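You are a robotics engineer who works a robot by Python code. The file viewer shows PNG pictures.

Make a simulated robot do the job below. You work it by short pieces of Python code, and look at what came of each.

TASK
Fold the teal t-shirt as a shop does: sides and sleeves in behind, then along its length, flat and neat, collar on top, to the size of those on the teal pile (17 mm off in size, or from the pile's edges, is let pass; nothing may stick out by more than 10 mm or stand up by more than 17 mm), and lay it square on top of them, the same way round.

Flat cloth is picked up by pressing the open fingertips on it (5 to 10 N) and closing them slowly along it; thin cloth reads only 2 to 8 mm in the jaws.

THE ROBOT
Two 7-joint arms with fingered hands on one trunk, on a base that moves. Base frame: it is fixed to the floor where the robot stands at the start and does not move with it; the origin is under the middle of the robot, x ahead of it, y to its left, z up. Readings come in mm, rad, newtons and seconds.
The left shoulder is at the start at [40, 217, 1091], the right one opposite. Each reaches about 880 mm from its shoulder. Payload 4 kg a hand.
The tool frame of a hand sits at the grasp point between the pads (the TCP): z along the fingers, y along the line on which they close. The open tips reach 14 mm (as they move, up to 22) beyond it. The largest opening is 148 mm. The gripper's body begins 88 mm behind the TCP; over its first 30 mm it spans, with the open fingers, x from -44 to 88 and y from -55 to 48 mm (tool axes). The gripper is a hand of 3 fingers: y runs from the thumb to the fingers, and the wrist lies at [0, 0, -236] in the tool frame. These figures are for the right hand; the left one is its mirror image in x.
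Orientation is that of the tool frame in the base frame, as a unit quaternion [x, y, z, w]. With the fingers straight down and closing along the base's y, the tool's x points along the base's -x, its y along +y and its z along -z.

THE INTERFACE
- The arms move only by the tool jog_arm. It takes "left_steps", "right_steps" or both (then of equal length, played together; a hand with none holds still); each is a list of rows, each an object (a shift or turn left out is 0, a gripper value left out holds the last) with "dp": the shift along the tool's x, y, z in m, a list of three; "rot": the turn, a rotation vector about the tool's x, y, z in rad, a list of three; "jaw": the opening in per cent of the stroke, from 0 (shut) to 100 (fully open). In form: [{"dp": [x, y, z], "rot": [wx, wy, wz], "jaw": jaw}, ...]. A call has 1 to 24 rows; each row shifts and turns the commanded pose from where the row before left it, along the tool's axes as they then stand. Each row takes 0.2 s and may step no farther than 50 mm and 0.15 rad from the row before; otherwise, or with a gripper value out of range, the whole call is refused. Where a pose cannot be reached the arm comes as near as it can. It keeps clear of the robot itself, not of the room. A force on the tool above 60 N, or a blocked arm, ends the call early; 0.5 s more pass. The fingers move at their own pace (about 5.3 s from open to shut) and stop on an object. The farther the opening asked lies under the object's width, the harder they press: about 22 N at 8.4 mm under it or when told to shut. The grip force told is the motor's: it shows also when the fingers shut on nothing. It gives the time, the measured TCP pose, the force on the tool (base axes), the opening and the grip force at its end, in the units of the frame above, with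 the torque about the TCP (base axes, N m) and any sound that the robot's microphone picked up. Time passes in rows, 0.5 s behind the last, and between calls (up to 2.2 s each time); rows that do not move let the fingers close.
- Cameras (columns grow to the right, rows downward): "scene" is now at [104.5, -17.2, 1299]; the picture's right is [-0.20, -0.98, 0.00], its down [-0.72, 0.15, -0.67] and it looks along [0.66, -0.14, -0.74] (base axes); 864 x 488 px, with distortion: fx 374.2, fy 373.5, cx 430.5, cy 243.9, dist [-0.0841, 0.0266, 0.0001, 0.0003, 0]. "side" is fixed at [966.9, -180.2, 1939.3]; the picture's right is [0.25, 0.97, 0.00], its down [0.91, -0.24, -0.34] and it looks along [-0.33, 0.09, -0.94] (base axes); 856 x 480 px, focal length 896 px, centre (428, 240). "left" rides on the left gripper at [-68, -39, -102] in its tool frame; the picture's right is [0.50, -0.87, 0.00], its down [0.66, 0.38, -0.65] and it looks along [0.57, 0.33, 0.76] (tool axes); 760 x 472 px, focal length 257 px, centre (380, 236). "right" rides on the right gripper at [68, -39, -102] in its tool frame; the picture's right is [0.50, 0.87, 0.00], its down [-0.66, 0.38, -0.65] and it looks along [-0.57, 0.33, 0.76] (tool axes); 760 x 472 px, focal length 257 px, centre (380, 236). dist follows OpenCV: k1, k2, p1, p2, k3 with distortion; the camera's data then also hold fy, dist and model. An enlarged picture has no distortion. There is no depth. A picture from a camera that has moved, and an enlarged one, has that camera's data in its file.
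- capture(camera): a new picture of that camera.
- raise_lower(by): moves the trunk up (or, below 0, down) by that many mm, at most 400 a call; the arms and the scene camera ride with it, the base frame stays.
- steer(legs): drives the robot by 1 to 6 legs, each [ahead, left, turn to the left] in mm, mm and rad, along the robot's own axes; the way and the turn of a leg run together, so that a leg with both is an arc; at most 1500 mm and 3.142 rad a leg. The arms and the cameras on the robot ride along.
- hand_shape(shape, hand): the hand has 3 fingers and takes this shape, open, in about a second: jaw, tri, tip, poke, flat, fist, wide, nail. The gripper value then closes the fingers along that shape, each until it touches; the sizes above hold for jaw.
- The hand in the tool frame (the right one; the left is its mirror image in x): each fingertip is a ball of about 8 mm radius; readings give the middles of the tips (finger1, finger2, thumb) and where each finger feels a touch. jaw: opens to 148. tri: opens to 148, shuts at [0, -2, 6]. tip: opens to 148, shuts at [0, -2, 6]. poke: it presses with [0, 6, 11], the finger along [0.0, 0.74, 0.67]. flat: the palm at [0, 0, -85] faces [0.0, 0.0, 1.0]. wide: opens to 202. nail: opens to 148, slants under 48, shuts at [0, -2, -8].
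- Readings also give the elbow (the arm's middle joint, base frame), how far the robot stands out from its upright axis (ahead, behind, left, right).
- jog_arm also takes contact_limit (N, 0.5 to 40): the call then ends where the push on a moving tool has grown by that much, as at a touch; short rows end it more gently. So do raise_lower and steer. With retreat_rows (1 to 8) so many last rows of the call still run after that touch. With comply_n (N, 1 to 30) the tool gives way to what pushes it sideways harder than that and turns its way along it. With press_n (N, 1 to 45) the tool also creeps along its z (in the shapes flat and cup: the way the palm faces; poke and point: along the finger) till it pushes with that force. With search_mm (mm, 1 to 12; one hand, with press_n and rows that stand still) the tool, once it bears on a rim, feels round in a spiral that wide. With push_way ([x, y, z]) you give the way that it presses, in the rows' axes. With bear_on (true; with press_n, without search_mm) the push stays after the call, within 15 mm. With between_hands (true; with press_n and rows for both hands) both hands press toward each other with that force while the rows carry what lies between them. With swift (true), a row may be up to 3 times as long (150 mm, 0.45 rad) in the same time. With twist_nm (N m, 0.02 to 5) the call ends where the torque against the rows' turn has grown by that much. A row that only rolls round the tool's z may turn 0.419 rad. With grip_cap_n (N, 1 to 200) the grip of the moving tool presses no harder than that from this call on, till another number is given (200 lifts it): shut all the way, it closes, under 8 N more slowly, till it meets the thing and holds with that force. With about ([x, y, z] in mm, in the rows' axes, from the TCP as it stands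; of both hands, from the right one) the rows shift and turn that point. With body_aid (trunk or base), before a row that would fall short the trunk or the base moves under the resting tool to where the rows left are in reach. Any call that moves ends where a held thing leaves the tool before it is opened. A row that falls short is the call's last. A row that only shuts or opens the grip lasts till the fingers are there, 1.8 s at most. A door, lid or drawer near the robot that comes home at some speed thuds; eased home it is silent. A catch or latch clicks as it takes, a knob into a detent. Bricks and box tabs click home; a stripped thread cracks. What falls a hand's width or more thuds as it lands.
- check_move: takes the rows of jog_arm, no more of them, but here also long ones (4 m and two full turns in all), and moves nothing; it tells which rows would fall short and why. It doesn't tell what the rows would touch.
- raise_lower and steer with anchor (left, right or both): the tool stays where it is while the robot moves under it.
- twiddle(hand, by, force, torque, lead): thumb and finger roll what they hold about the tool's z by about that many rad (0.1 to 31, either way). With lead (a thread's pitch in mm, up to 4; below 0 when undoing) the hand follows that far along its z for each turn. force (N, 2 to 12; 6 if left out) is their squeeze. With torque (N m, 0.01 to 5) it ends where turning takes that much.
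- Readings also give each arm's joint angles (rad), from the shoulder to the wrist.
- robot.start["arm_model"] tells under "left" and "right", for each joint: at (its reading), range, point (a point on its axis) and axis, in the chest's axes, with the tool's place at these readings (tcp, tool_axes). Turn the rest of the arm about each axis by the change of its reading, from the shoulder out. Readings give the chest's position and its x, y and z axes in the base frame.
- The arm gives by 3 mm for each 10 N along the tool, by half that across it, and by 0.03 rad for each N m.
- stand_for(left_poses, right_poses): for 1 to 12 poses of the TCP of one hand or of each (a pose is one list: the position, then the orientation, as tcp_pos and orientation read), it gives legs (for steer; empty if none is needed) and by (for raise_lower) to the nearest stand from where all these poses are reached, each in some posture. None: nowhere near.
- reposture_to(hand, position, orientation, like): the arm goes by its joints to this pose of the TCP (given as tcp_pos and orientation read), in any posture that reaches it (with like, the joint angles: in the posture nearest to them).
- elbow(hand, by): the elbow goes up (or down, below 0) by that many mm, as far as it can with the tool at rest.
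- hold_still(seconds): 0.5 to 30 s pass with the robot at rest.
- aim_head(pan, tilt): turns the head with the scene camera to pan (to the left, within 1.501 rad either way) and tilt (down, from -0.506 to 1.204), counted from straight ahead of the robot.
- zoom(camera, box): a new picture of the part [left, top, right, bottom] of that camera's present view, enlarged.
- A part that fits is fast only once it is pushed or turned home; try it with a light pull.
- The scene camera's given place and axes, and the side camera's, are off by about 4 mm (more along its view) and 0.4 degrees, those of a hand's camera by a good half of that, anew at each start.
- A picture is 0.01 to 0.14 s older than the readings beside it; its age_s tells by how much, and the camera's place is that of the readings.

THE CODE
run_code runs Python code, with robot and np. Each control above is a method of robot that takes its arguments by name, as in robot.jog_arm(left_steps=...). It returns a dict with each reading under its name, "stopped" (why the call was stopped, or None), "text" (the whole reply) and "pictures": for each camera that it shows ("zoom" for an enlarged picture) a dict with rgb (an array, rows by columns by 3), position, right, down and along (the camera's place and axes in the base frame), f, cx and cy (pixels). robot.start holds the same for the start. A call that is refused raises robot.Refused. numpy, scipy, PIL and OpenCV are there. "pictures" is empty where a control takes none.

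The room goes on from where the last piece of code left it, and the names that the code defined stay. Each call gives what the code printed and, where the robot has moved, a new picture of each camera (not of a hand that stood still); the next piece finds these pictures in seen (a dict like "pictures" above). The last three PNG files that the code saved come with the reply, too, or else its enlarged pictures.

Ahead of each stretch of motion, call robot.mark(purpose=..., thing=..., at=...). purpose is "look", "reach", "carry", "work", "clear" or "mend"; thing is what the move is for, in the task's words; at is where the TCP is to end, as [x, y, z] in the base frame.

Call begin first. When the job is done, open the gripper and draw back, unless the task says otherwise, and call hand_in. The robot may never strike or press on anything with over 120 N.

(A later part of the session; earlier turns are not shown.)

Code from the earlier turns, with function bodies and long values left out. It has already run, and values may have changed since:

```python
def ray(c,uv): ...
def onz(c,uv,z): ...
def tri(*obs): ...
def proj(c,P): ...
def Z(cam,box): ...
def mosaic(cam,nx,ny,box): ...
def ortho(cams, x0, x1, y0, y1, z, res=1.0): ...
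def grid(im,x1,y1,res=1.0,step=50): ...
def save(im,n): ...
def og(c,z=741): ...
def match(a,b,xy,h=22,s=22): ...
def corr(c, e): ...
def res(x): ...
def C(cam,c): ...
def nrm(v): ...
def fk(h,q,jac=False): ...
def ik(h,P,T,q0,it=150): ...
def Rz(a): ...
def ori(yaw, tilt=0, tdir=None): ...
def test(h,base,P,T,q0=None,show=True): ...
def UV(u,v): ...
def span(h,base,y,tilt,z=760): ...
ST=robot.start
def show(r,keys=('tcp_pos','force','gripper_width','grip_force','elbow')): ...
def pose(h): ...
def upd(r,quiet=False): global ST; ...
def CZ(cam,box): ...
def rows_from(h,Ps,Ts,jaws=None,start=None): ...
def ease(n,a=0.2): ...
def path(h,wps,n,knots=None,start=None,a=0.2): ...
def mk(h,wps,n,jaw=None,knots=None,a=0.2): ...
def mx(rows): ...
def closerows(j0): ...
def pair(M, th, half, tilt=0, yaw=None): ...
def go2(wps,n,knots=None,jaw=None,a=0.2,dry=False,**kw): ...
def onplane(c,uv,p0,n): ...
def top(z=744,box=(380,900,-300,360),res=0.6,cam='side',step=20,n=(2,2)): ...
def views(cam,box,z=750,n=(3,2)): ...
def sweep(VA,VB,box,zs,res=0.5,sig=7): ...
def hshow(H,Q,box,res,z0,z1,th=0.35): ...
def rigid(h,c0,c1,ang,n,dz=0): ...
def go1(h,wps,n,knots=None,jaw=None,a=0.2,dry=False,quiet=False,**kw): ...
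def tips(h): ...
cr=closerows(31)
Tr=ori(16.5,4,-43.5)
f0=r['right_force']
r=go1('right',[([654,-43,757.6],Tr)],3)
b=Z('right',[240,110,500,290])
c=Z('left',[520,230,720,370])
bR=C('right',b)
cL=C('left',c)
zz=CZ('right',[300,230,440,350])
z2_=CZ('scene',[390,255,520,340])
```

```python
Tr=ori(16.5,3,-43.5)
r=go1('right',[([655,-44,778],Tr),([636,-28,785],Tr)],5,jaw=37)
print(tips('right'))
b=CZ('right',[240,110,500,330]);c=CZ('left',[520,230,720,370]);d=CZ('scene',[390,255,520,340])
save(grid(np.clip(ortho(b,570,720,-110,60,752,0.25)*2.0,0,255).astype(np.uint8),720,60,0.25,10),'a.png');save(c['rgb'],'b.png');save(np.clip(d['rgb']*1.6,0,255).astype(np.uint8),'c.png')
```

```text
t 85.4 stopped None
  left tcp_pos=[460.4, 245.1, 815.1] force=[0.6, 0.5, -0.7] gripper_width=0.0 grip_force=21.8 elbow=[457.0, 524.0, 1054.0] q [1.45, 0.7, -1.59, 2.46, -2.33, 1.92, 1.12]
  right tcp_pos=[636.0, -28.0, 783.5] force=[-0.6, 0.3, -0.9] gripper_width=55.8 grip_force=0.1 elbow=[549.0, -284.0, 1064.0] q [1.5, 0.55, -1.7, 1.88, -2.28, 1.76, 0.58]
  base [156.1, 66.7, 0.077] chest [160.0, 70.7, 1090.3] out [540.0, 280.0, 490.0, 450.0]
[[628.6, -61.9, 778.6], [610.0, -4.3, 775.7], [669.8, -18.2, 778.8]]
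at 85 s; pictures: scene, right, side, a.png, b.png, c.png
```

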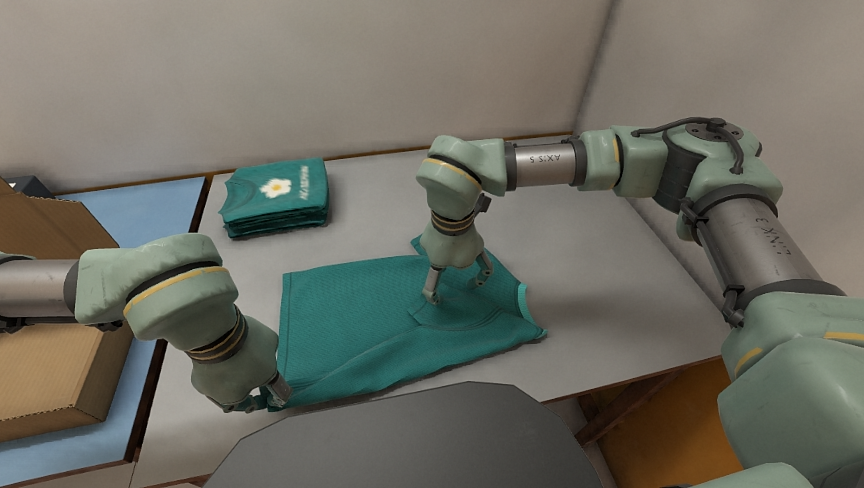

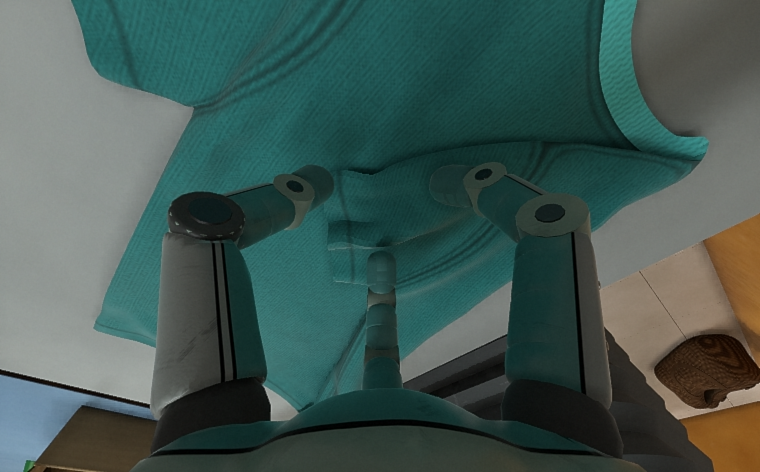

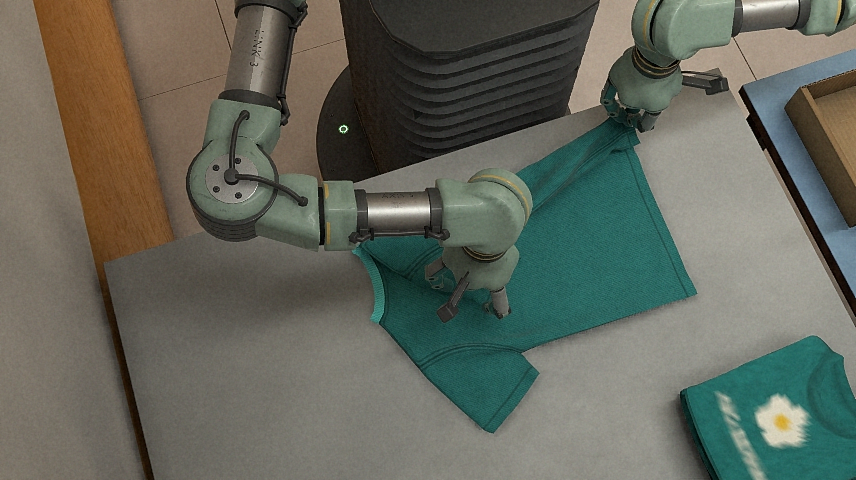

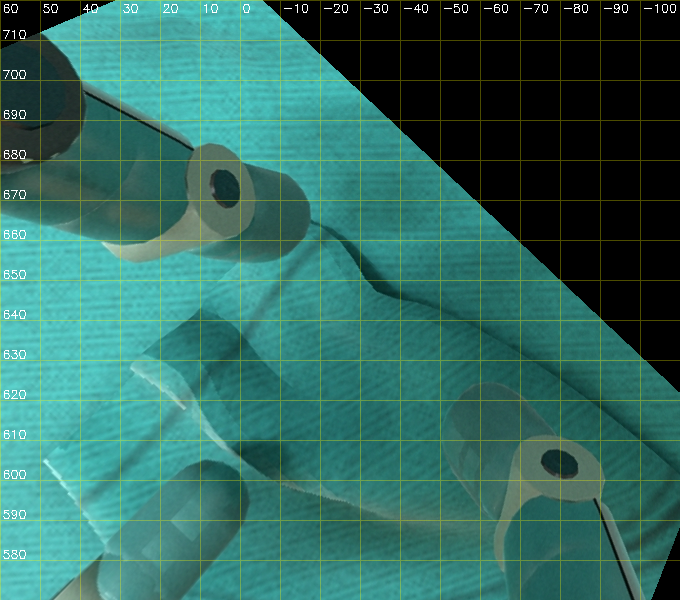

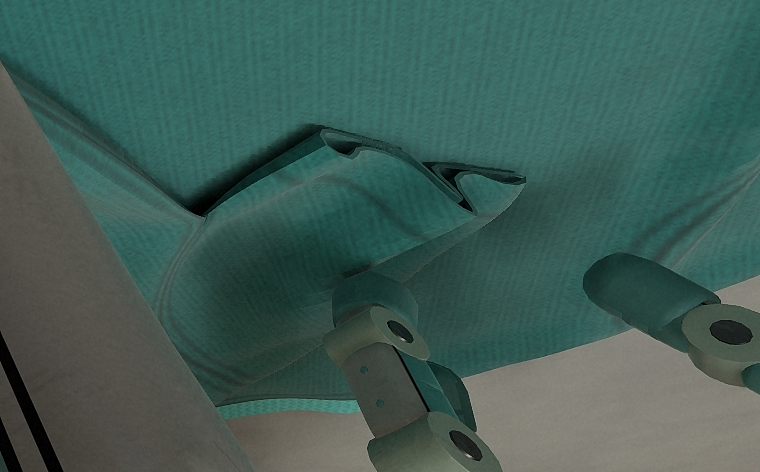

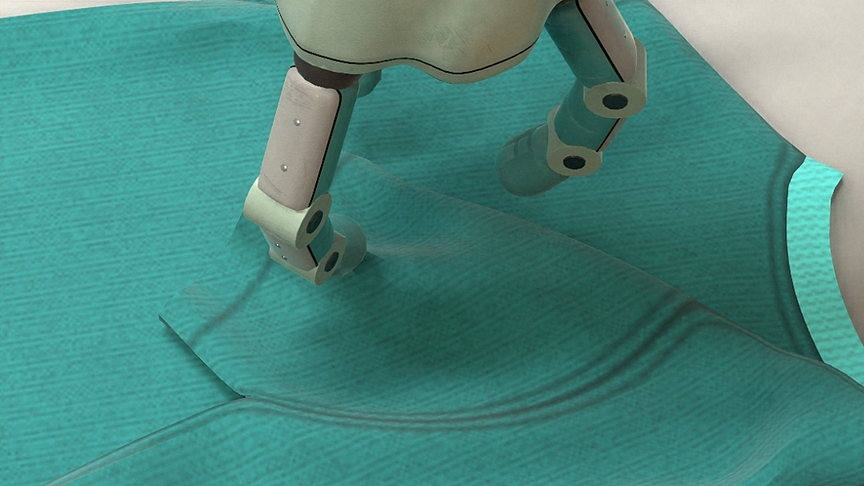

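```python
ap=tri((b,proj(b,[630,28,752])[0]),(c,(472,211)));print(ap,b['position'])
o=b['position']
for p,z in(((615,10),765),((600,-10),763),((592,-40),760)):
    print(o+(np.array([*p,752])-o)*(z-o[2])/(752-o[2]))
Tr=ori(14,1,-43.5)
r=go1('right',[([626,-7,778],Tr),([625,-5,760.5],Tr)],6,jaw=31)
print(tips('right'))
b=CZ('right',[240,110,500,330]);c=CZ('left',[520,230,720,370])
```

```text
(array([636. ,  18.4, 764.6]), [0.6, 0.6]) [690.  -78.4 888.7]
[622.1   1.6 765. ]
[607.2 -15.5 763. ]
[597.7 -42.2 760. ]
t 87.0 stopped None
  left tcp_pos=[460.4, 245.0, 815.0] force=[0.3, 0.6, -0.5] gripper_width=0.0 grip_force=21.7 elbow=[457.0, 524.0, 1054.0] q [1.45, 0.7, -1.59, 2.46, -2.33, 1.92, 1.12]
  right tcp_pos=[625.3, -4.7, 760.4] force=[-0.1, 0.2, 0.1] gripper_width=46.2 grip_force=0.0 elbow=[552.0, -271.0, 1041.0] q [1.43, 0.52, -1.68, 1.86, -2.29, 1.74, 0.67]
  base [156.1, 66.7, 0.077] chest [160.1, 70.6, 1090.3] out [530.0, 280.0, 490.0, 430.0]
[[617.5, -35.1, 754.6], [604.0, 17.8, 754.1], [655.8, 2.8, 754.2]]
at 87 s; pictures: scene, right, side, 261_zoom.png, 262_zoom.png
```

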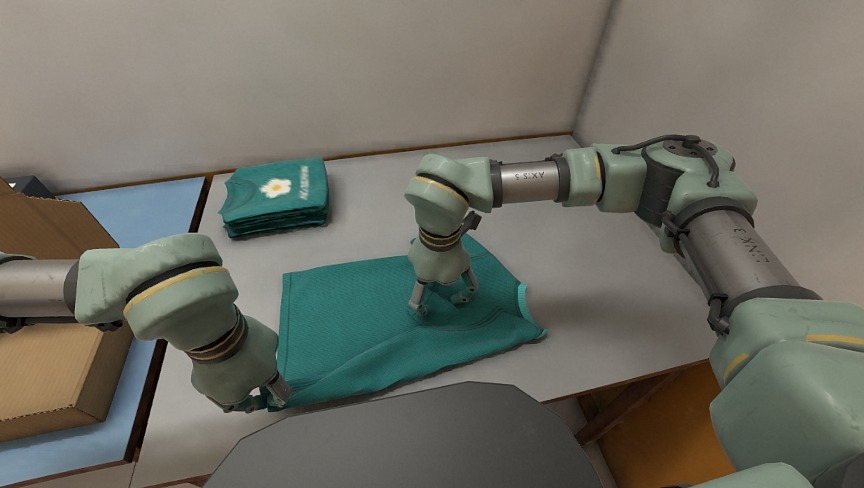

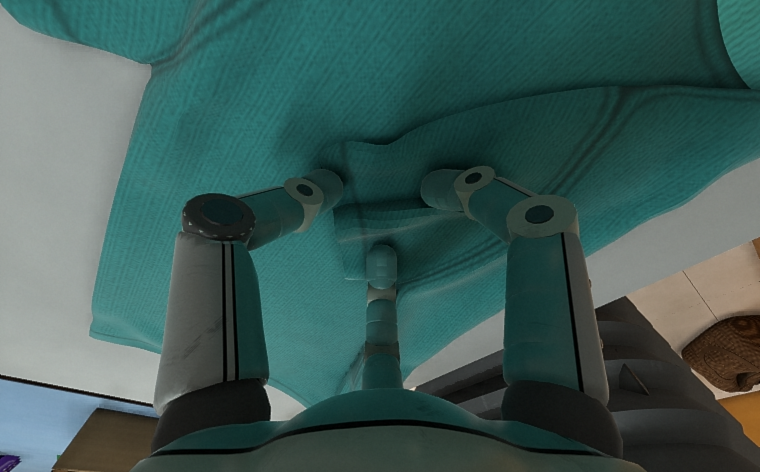

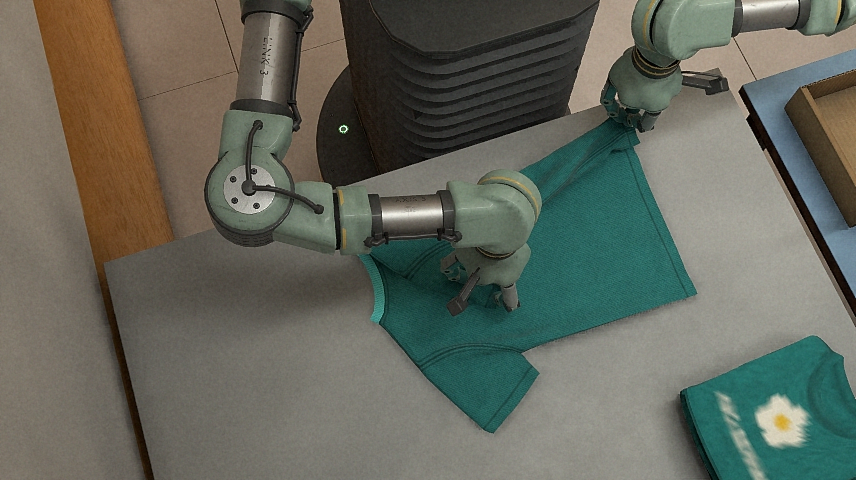

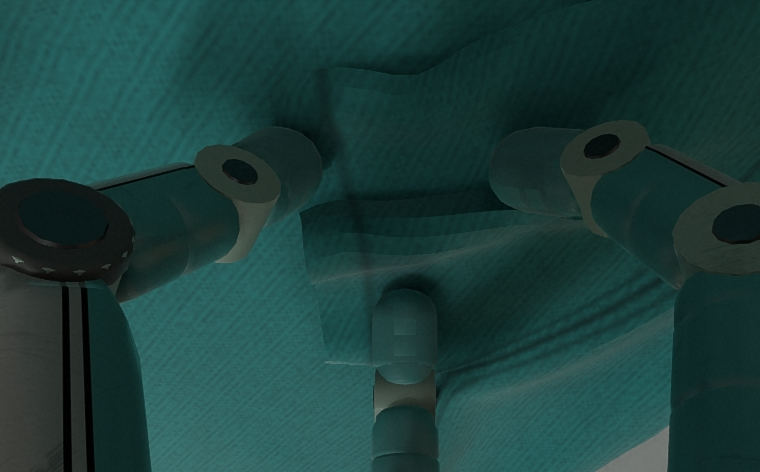

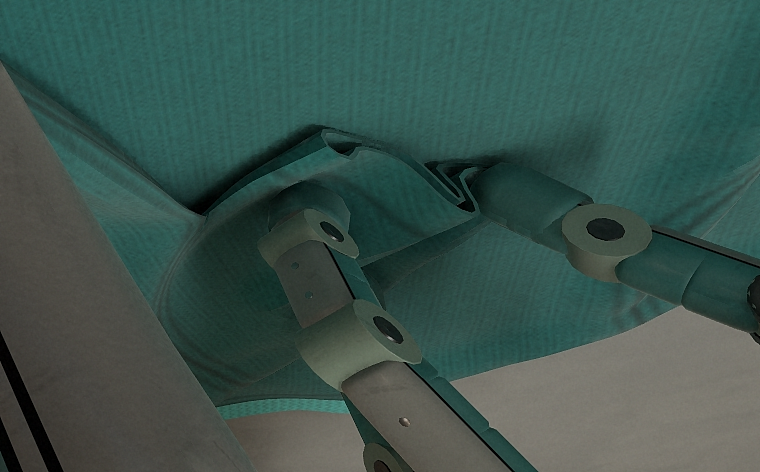

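```python
cr=closerows(31)+[{'dp':[0,0,0],'jaw':0.0}]*2;cr[0]=dict(cr[0],dp=[0,0,0.0015])
r=upd(robot.jog_arm(right_steps=cr))
print(r['right_fingertips'])
b=Z('right',[240,110,500,290]);c=Z('left',[520,230,720,370])
```

```text
t 90.2 stopped None
  left tcp_pos=[460.4, 245.0, 815.0] force=[0.5, 0.4, -0.8] gripper_width=0.0 grip_force=22.5 elbow=[457.0, 524.0, 1054.0] q [1.45, 0.7, -1.59, 2.46, -2.33, 1.92, 1.12]
  right tcp_pos=[625.2, -4.2, 759.2] force=[0.2, 0.2, -0.2] gripper_width=14.6 grip_force=22.1 elbow=[552.0, -271.0, 1040.0] q [1.43, 0.51, -1.68, 1.85, -2.29, 1.73, 0.67]
  base [156.1, 66.7, 0.077] chest [160.1, 70.6, 1090.3] out [530.0, 280.0, 490.0, 430.0]
[[7.8, 2.9, 3.5], [-7.9, 4.6, 2.3], [-0.4, -9.9, 3.3]]
at 90 s; pictures: scene, right, side, 265_zoom.png, 266_zoom.png
```

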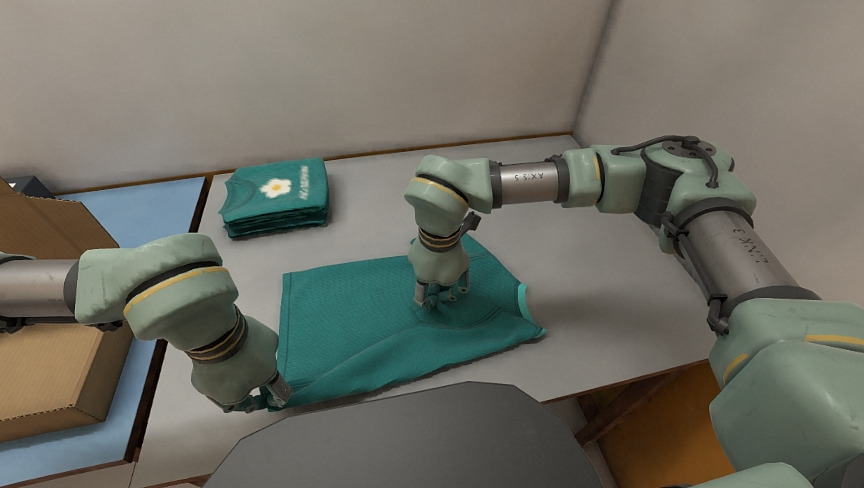

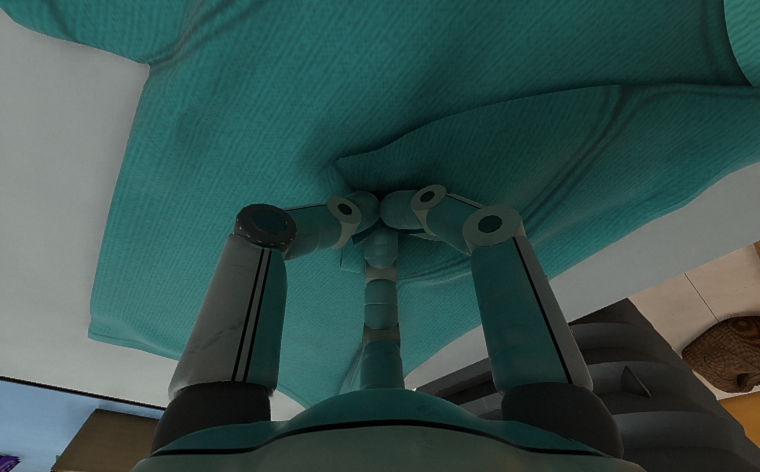

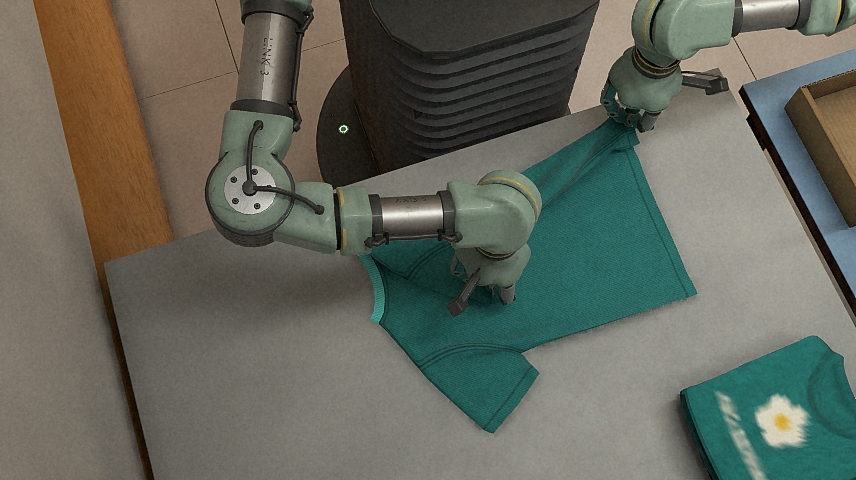

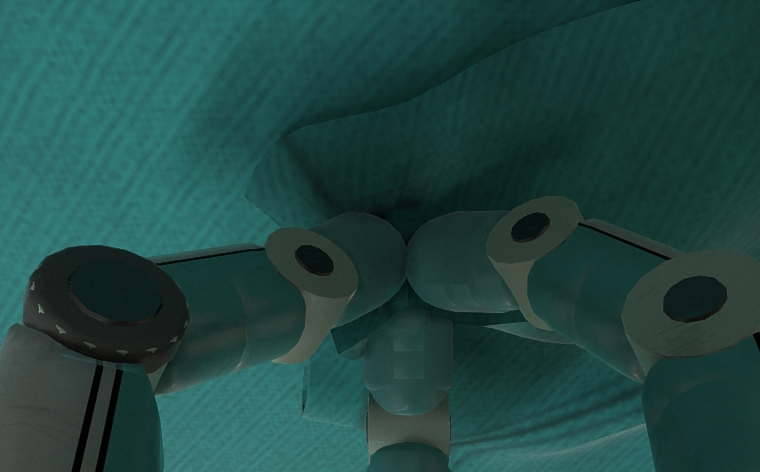

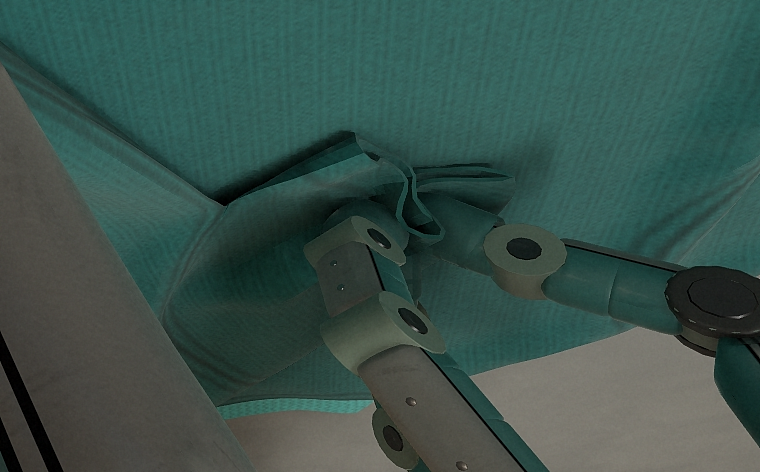

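```python
robot.mark(purpose='mend',thing='teal t-shirt',at=[487,-43,875])
r=go1('right',[([615,-10,790],ori(12)),([580,-24,832],ori(6)),([530,-37,864],ori(-2)),([487,-44,876],ori(-6))],15)
save(top(box=(420,880,-220,320),res=0.5),'a.png')
save(Z('left',[330,150,730,400])['rgb'],'b.png');save(np.clip(Z('right',[100,40,600,350])['rgb']*1.5,0,255).astype(np.uint8),'c.png')
```

```text
t 93.7 stopped None
  left tcp_pos=[460.4, 244.9, 815.1] force=[0.4, 0.6, -0.6] gripper_width=0.0 grip_force=22.4 elbow=[457.0, 525.0, 1054.0] q [1.45, 0.7, -1.59, 2.46, -2.33, 1.92, 1.12]
  right tcp_pos=[487.6, -45.1, 875.7] force=[-0.2, 0.9, -0.4] gripper_width=14.6 grip_force=22.0 elbow=[532.9, -320.0, 1090.0] q [1.56, 0.66, -1.46, 2.44, -2.18, 2.02, 1.28]
  base [156.1, 66.7, 0.077] chest [159.7, 70.4, 1090.3] out [420.0, 280.0, 490.0, 480.0]
at 94 s; pictures: scene, right, side, a.png, b.png, c.png
```

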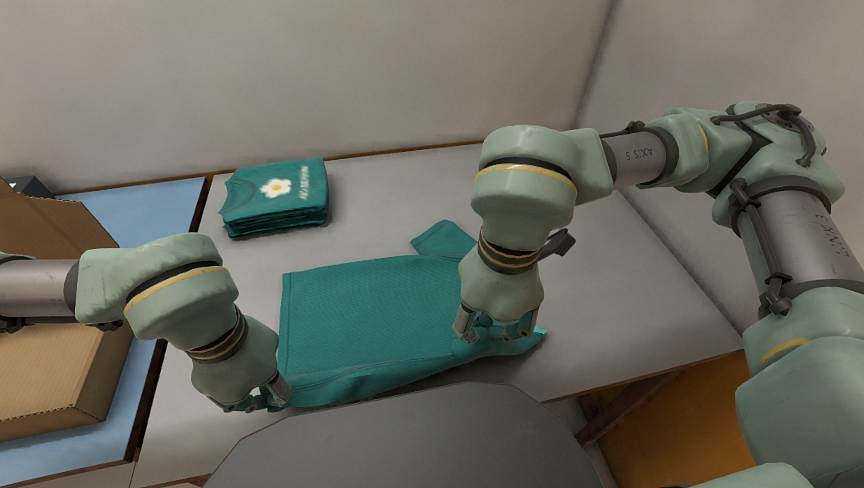

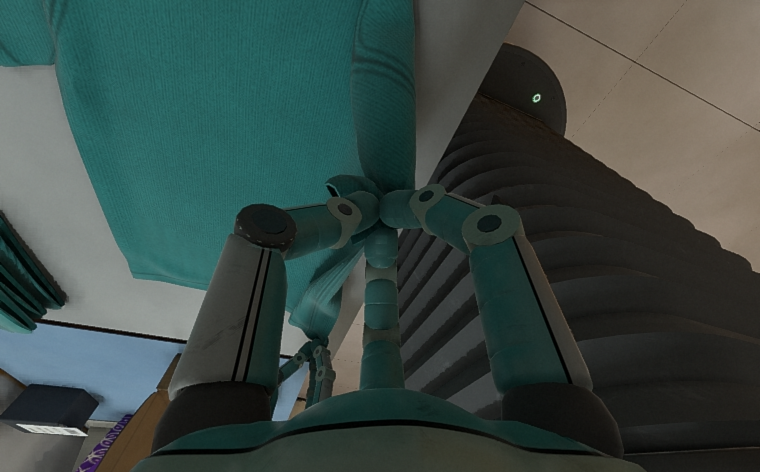

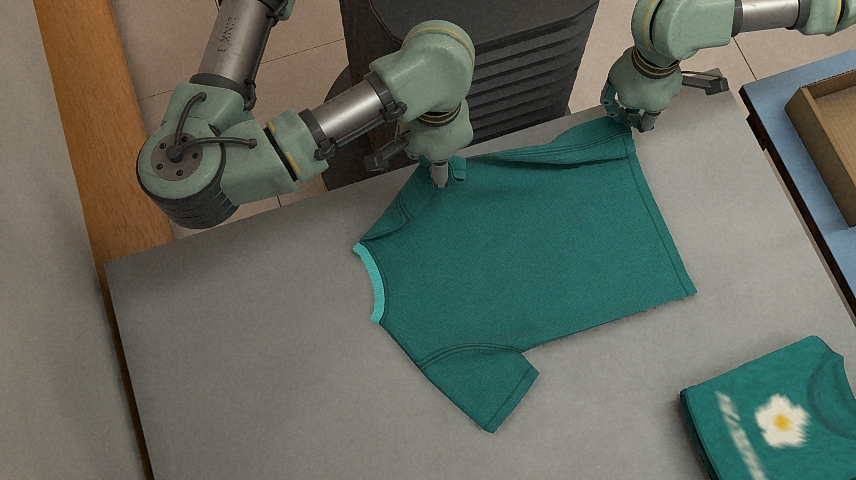

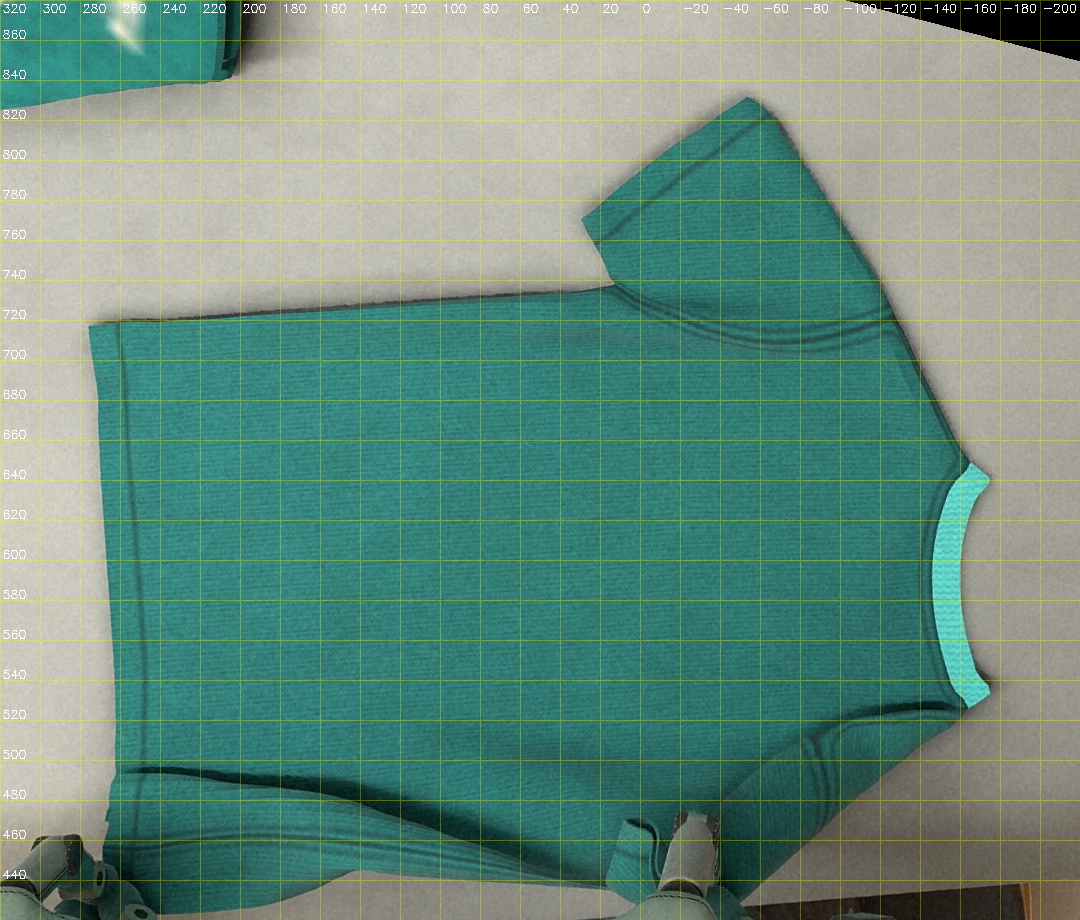

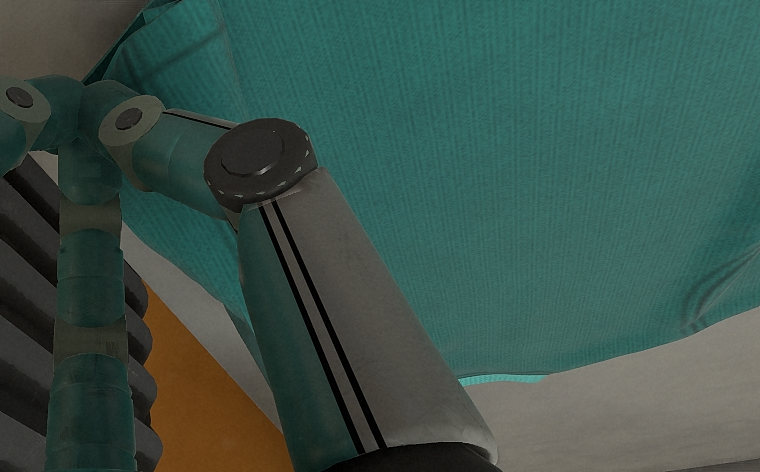

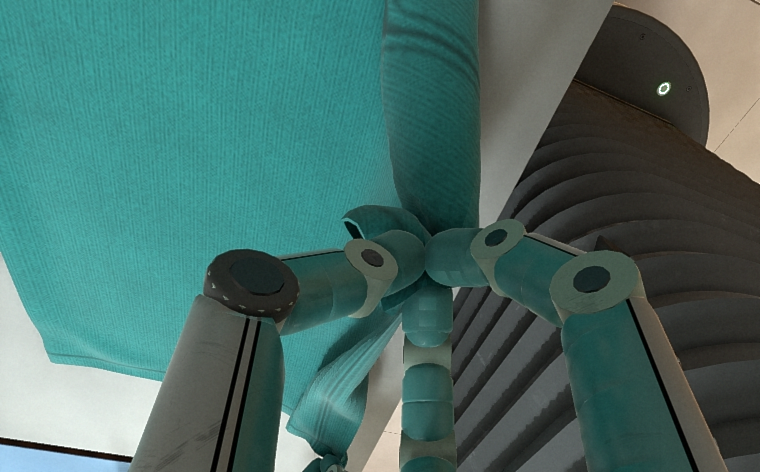

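```python
robot.mark(purpose='mend',thing='teal t-shirt',at=[438,-62,845])
wl=[([452,244,810],ori(4,-4)),([440,243,798],ori(4,-8))];wr=[([462,-54,866],ori(-6,-7)),([436,-63,845],ori(-6,-15))]
r=go2(list(zip(wl,wr)),8)
if r:
    save(top(box=(380,880,-220,320),res=0.5),'a.png')
    save(np.clip(Z('right',[160,0,560,300])['rgb']*1.5,0,255).astype(np.uint8),'c.png')
```

```text
t 96.1 stopped None
  left tcp_pos=[439.6, 242.9, 798.3] force=[0.6, 0.5, 0.0] gripper_width=0.0 grip_force=21.9 elbow=[454.0, 525.0, 1036.0] q [1.39, 0.7, -1.59, 2.41, -2.25, 1.9, 1.09]
  right tcp_pos=[435.0, -63.3, 845.2] force=[-0.2, 1.1, -0.6] gripper_width=14.6 grip_force=21.7 elbow=[513.0, -347.0, 1046.0] q [1.4, 0.75, -1.43, 2.44, -2.02, 1.96, 1.24]
  base [156.1, 66.7, 0.077] chest [159.6, 70.2, 1090.3] out [410.0, 280.0, 490.0, 510.0]
at 98 s; pictures: scene, right, left, side, a.png, c.png
```

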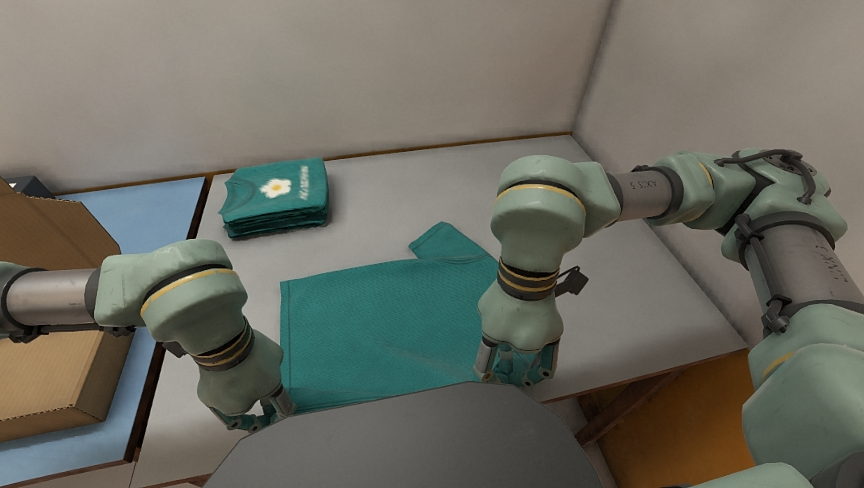

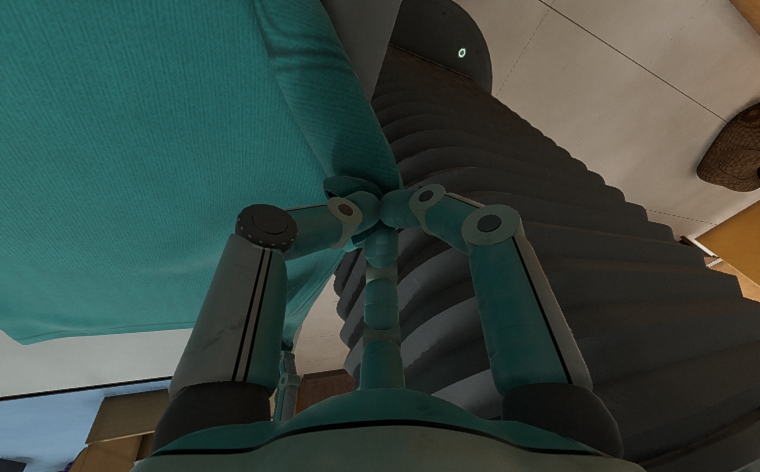

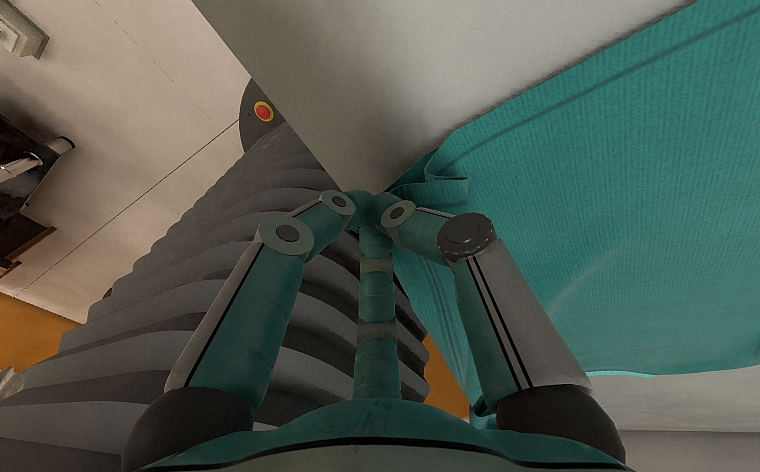

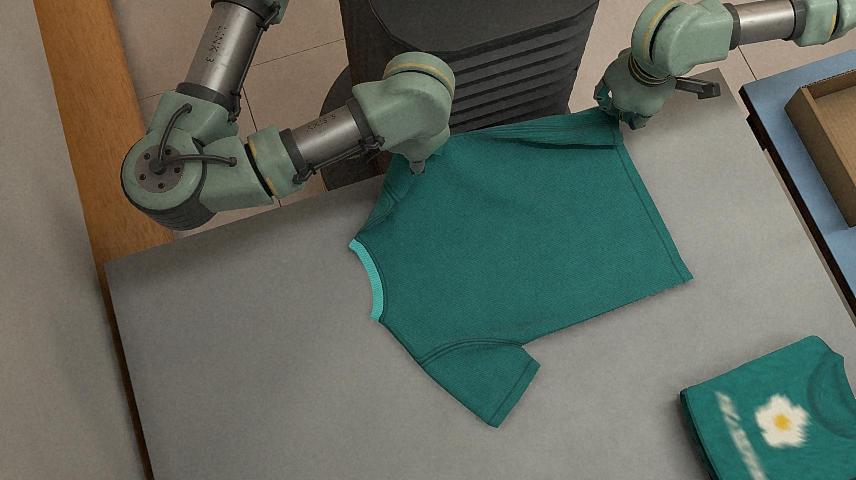

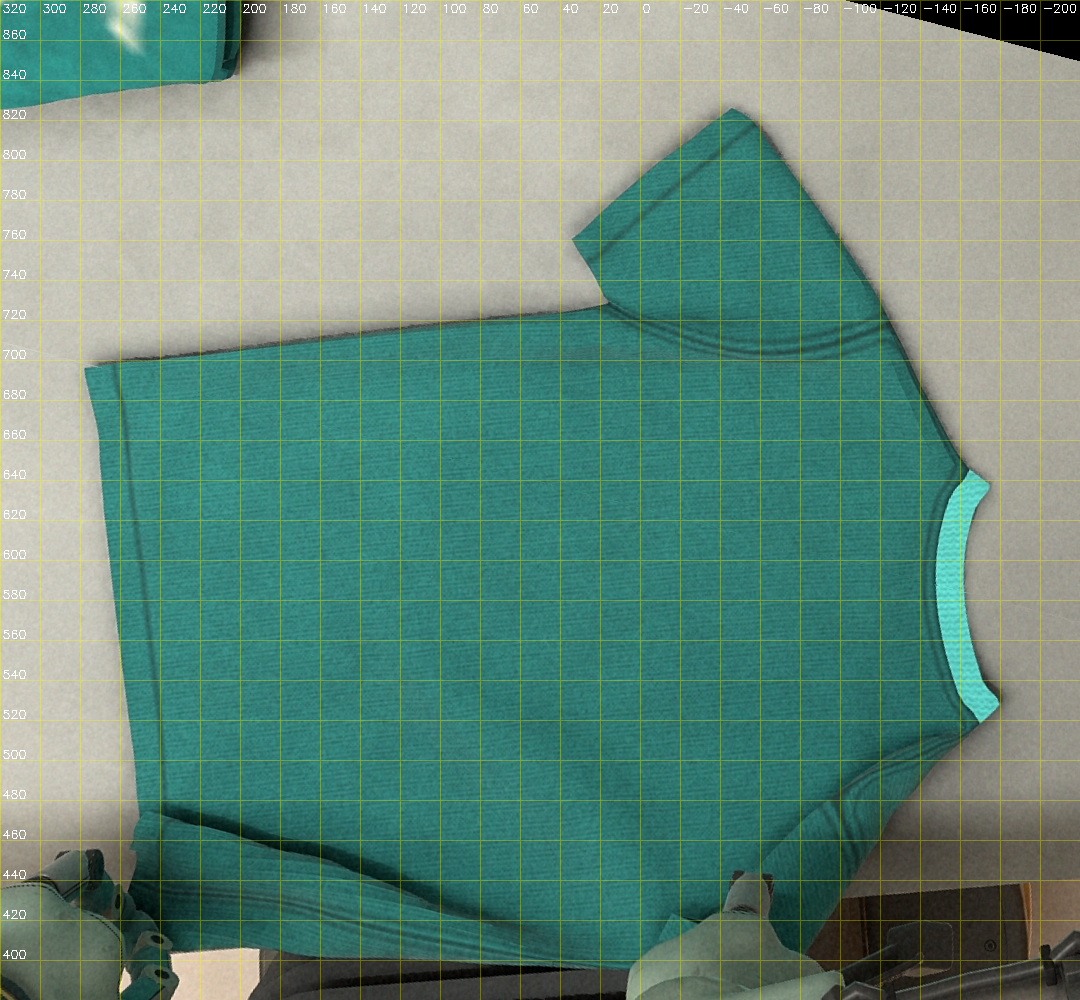

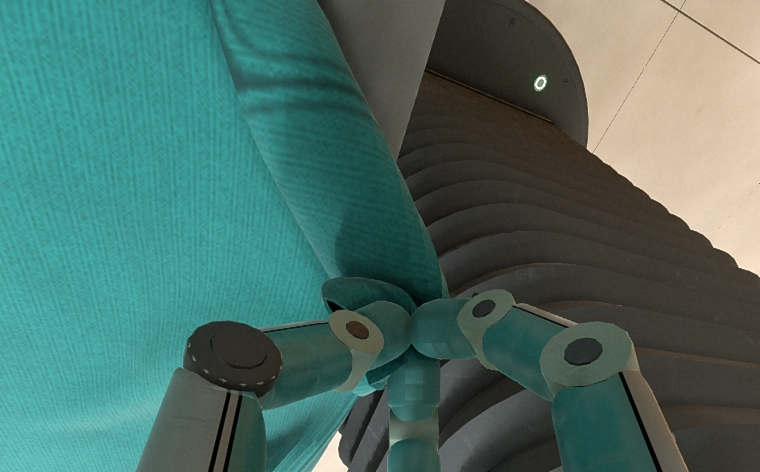

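```python
robot.mark(purpose='mend',thing='teal t-shirt',at=[586,-42,766])
wl=[([453,243,800],ori(5,-4)),([470,242,794],ori(6)),([484,242,782],ori(7))]
wr=[([490,-54,866],ori(-2,-7)),([545,-47,838],ori(2,-2)),([585,-43,790],ori(5))]
r=go2(list(zip(wl,wr)),14)
if r:
    save(top(box=(400,880,-220,320),res=0.5),'a.png')
    save(Z('left',[280,80,560,280])['rgb'],'b.png')
    save(np.clip(Z('right',[200,40,660,330])['rgb']*1.5,0,255).astype(np.uint8),'c.png')
```

```text
t 101.4 stopped None
  left tcp_pos=[484.2, 242.1, 782.0] force=[0.3, 0.7, 0.3] gripper_width=0.0 grip_force=2.8 elbow=[457.0, 520.0, 1034.0] q [1.38, 0.69, -1.63, 2.35, -2.39, 1.88, 1.11]
  right tcp_pos=[584.9, -42.3, 789.4] force=[-0.8, 0.9, 0.1] gripper_width=13.9 grip_force=21.5 elbow=[531.0, -318.0, 1050.0] q [1.44, 0.65, -1.62, 2.07, -2.3, 1.82, 0.85]
  base [156.1, 66.7, 0.077] chest [160.0, 70.3, 1090.3] out [480.0, 280.0, 490.0, 480.0]
at 103 s; pictures: scene, right, left, side, a.png, b.png, c.png
```

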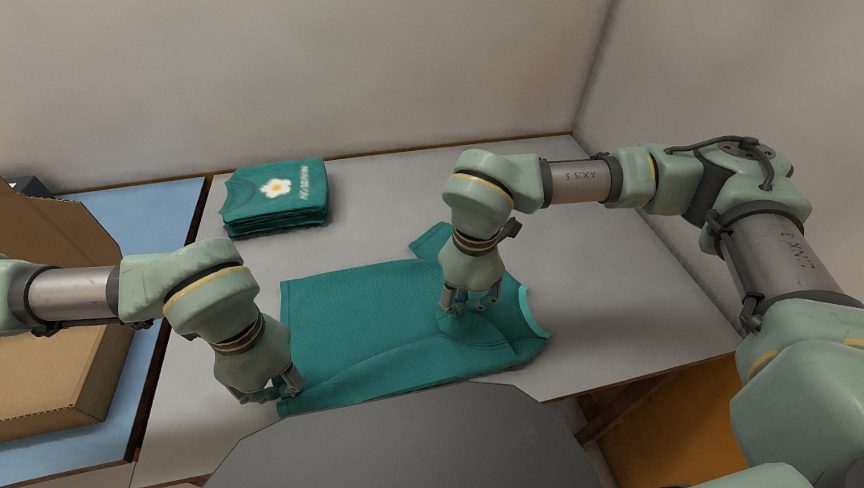

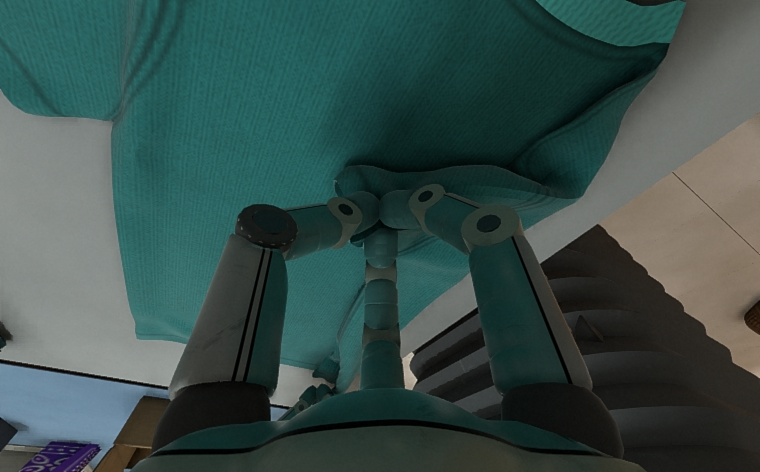

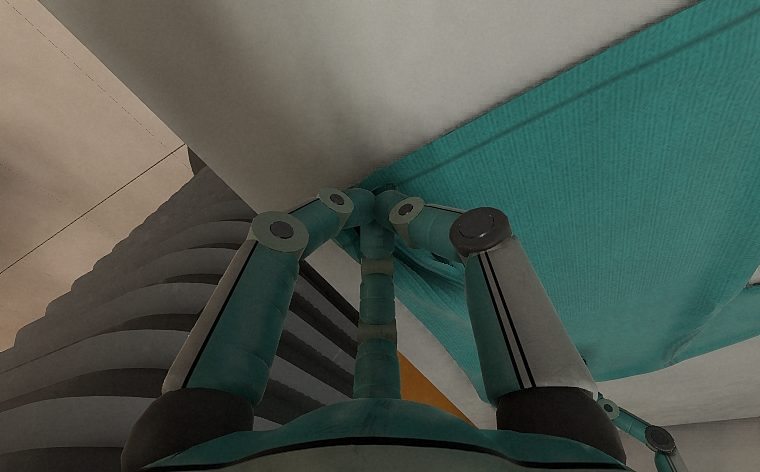

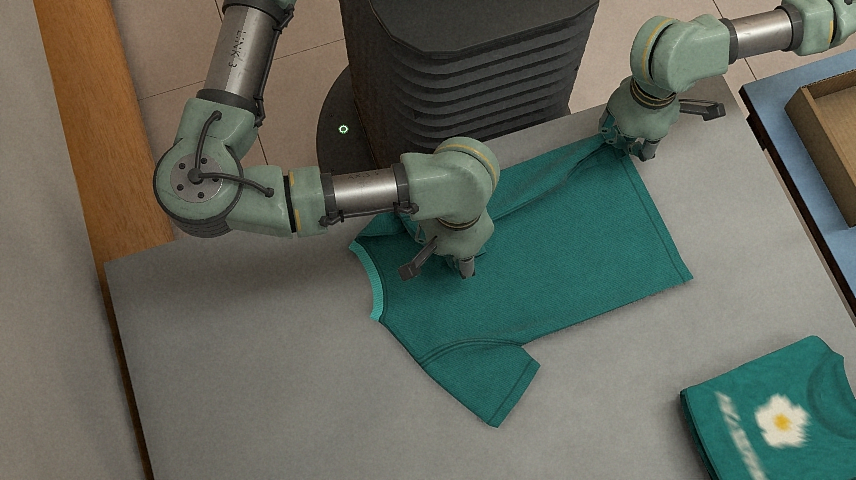

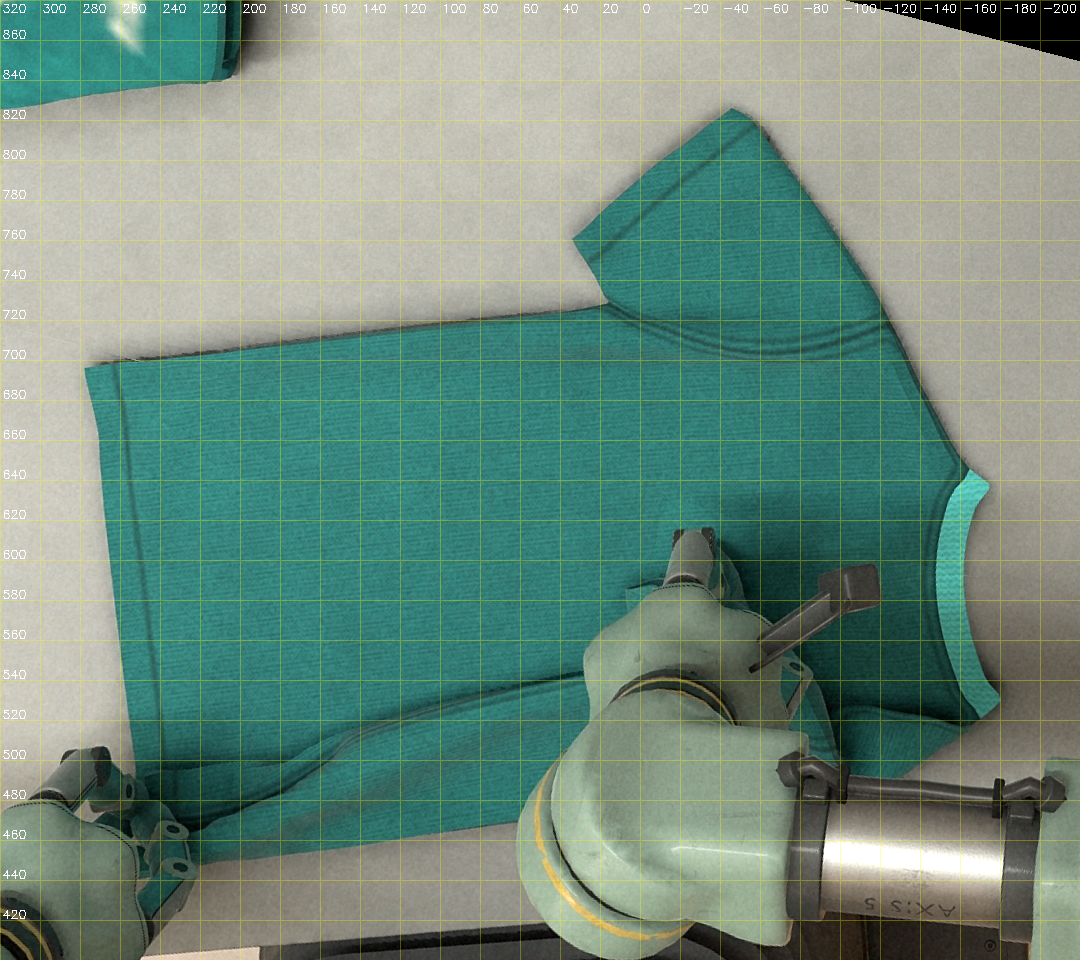

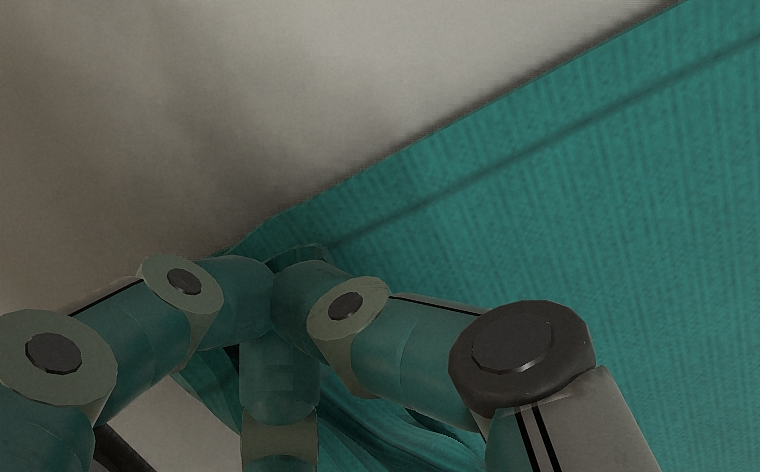

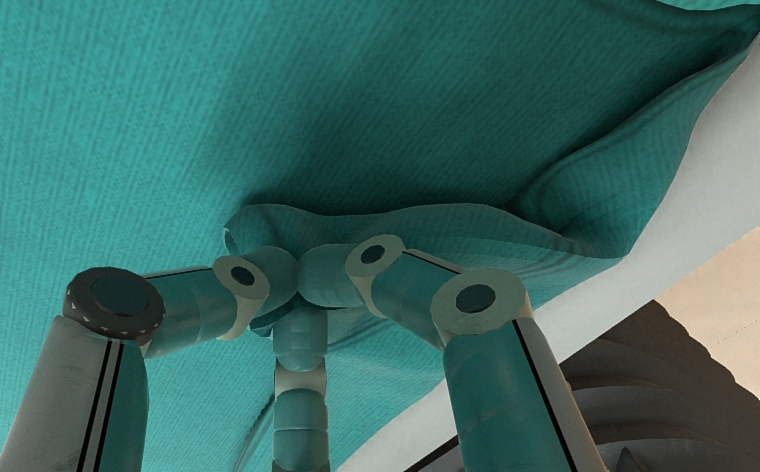

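```python
save(np.clip(Z('scene',[250,340,400,430])['rgb']*1.6,0,255).astype(np.uint8),'a.png')
save(np.clip(Z('scene',[410,285,570,385])['rgb']*1.6,0,255).astype(np.uint8),'b.png')
save(np.clip(Z('right',[260,300,400,420])['rgb']*1.8,0,255).astype(np.uint8),'c.png')
print(ST['left_fingertips'])
```

```text
[[-6.8, 5.4, 7.7], [7.0, 3.9, 6.6], [-0.6, -6.3, 5.8]]
at 106 s; pictures: a.png, b.png, c.png
```

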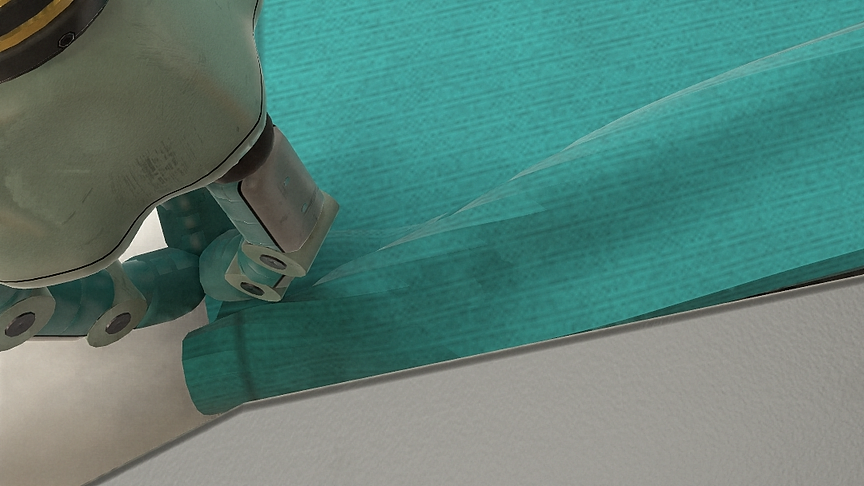

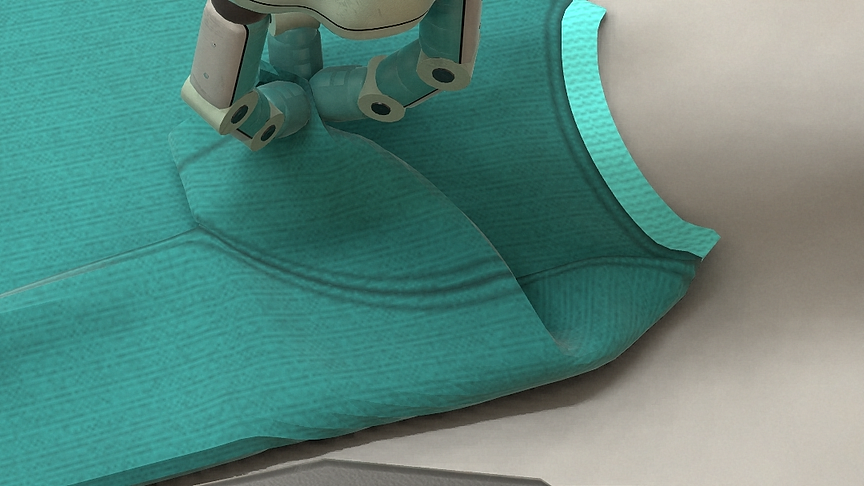

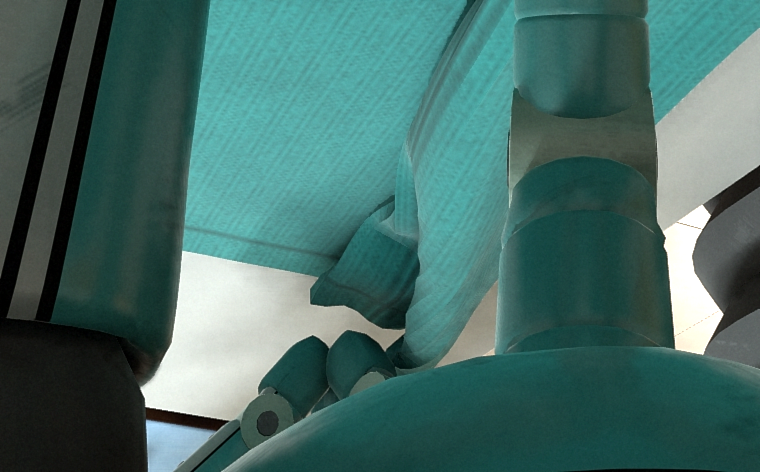

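```python
robot.mark(purpose='mend',thing='teal t-shirt',at=[470,232,762])
r=go1('left',[([478,238,800],ori(7))],5,jaw=31)
b=CZ('left',[270,90,520,300])
save(np.clip(b['rgb']*1.4,0,255).astype(np.uint8),'b.png')
save(np.clip(Z('right',[260,300,400,420])['rgb']*1.8,0,255).astype(np.uint8),'c.png')
save(grid(np.clip(ortho(b,420,540,150,290,755,0.2)*1.5,0,255).astype(np.uint8),540,290,0.2,10),'a.png')
```

```text
t 108.2 stopped None
  left tcp_pos=[477.9, 238.2, 799.9] force=[0.5, 0.7, -0.7] gripper_width=46.8 grip_force=0.1 elbow=[463.0, 516.0, 1044.0] q [1.42, 0.67, -1.61, 2.39, -2.37, 1.92, 1.14]
  right tcp_pos=[584.7, -42.2, 789.5] force=[-0.8, 0.9, 0.1] gripper_width=13.9 grip_force=22.3 elbow=[531.0, -318.0, 1050.0] q [1.44, 0.66, -1.62, 2.07, -2.3, 1.82, 0.85]
  base [156.1, 66.7, 0.077] chest [159.9, 70.4, 1090.3] out [480.0, 280.0, 480.0, 480.0]
at 109 s; pictures: scene, left, side, b.png, c.png, a.png
```

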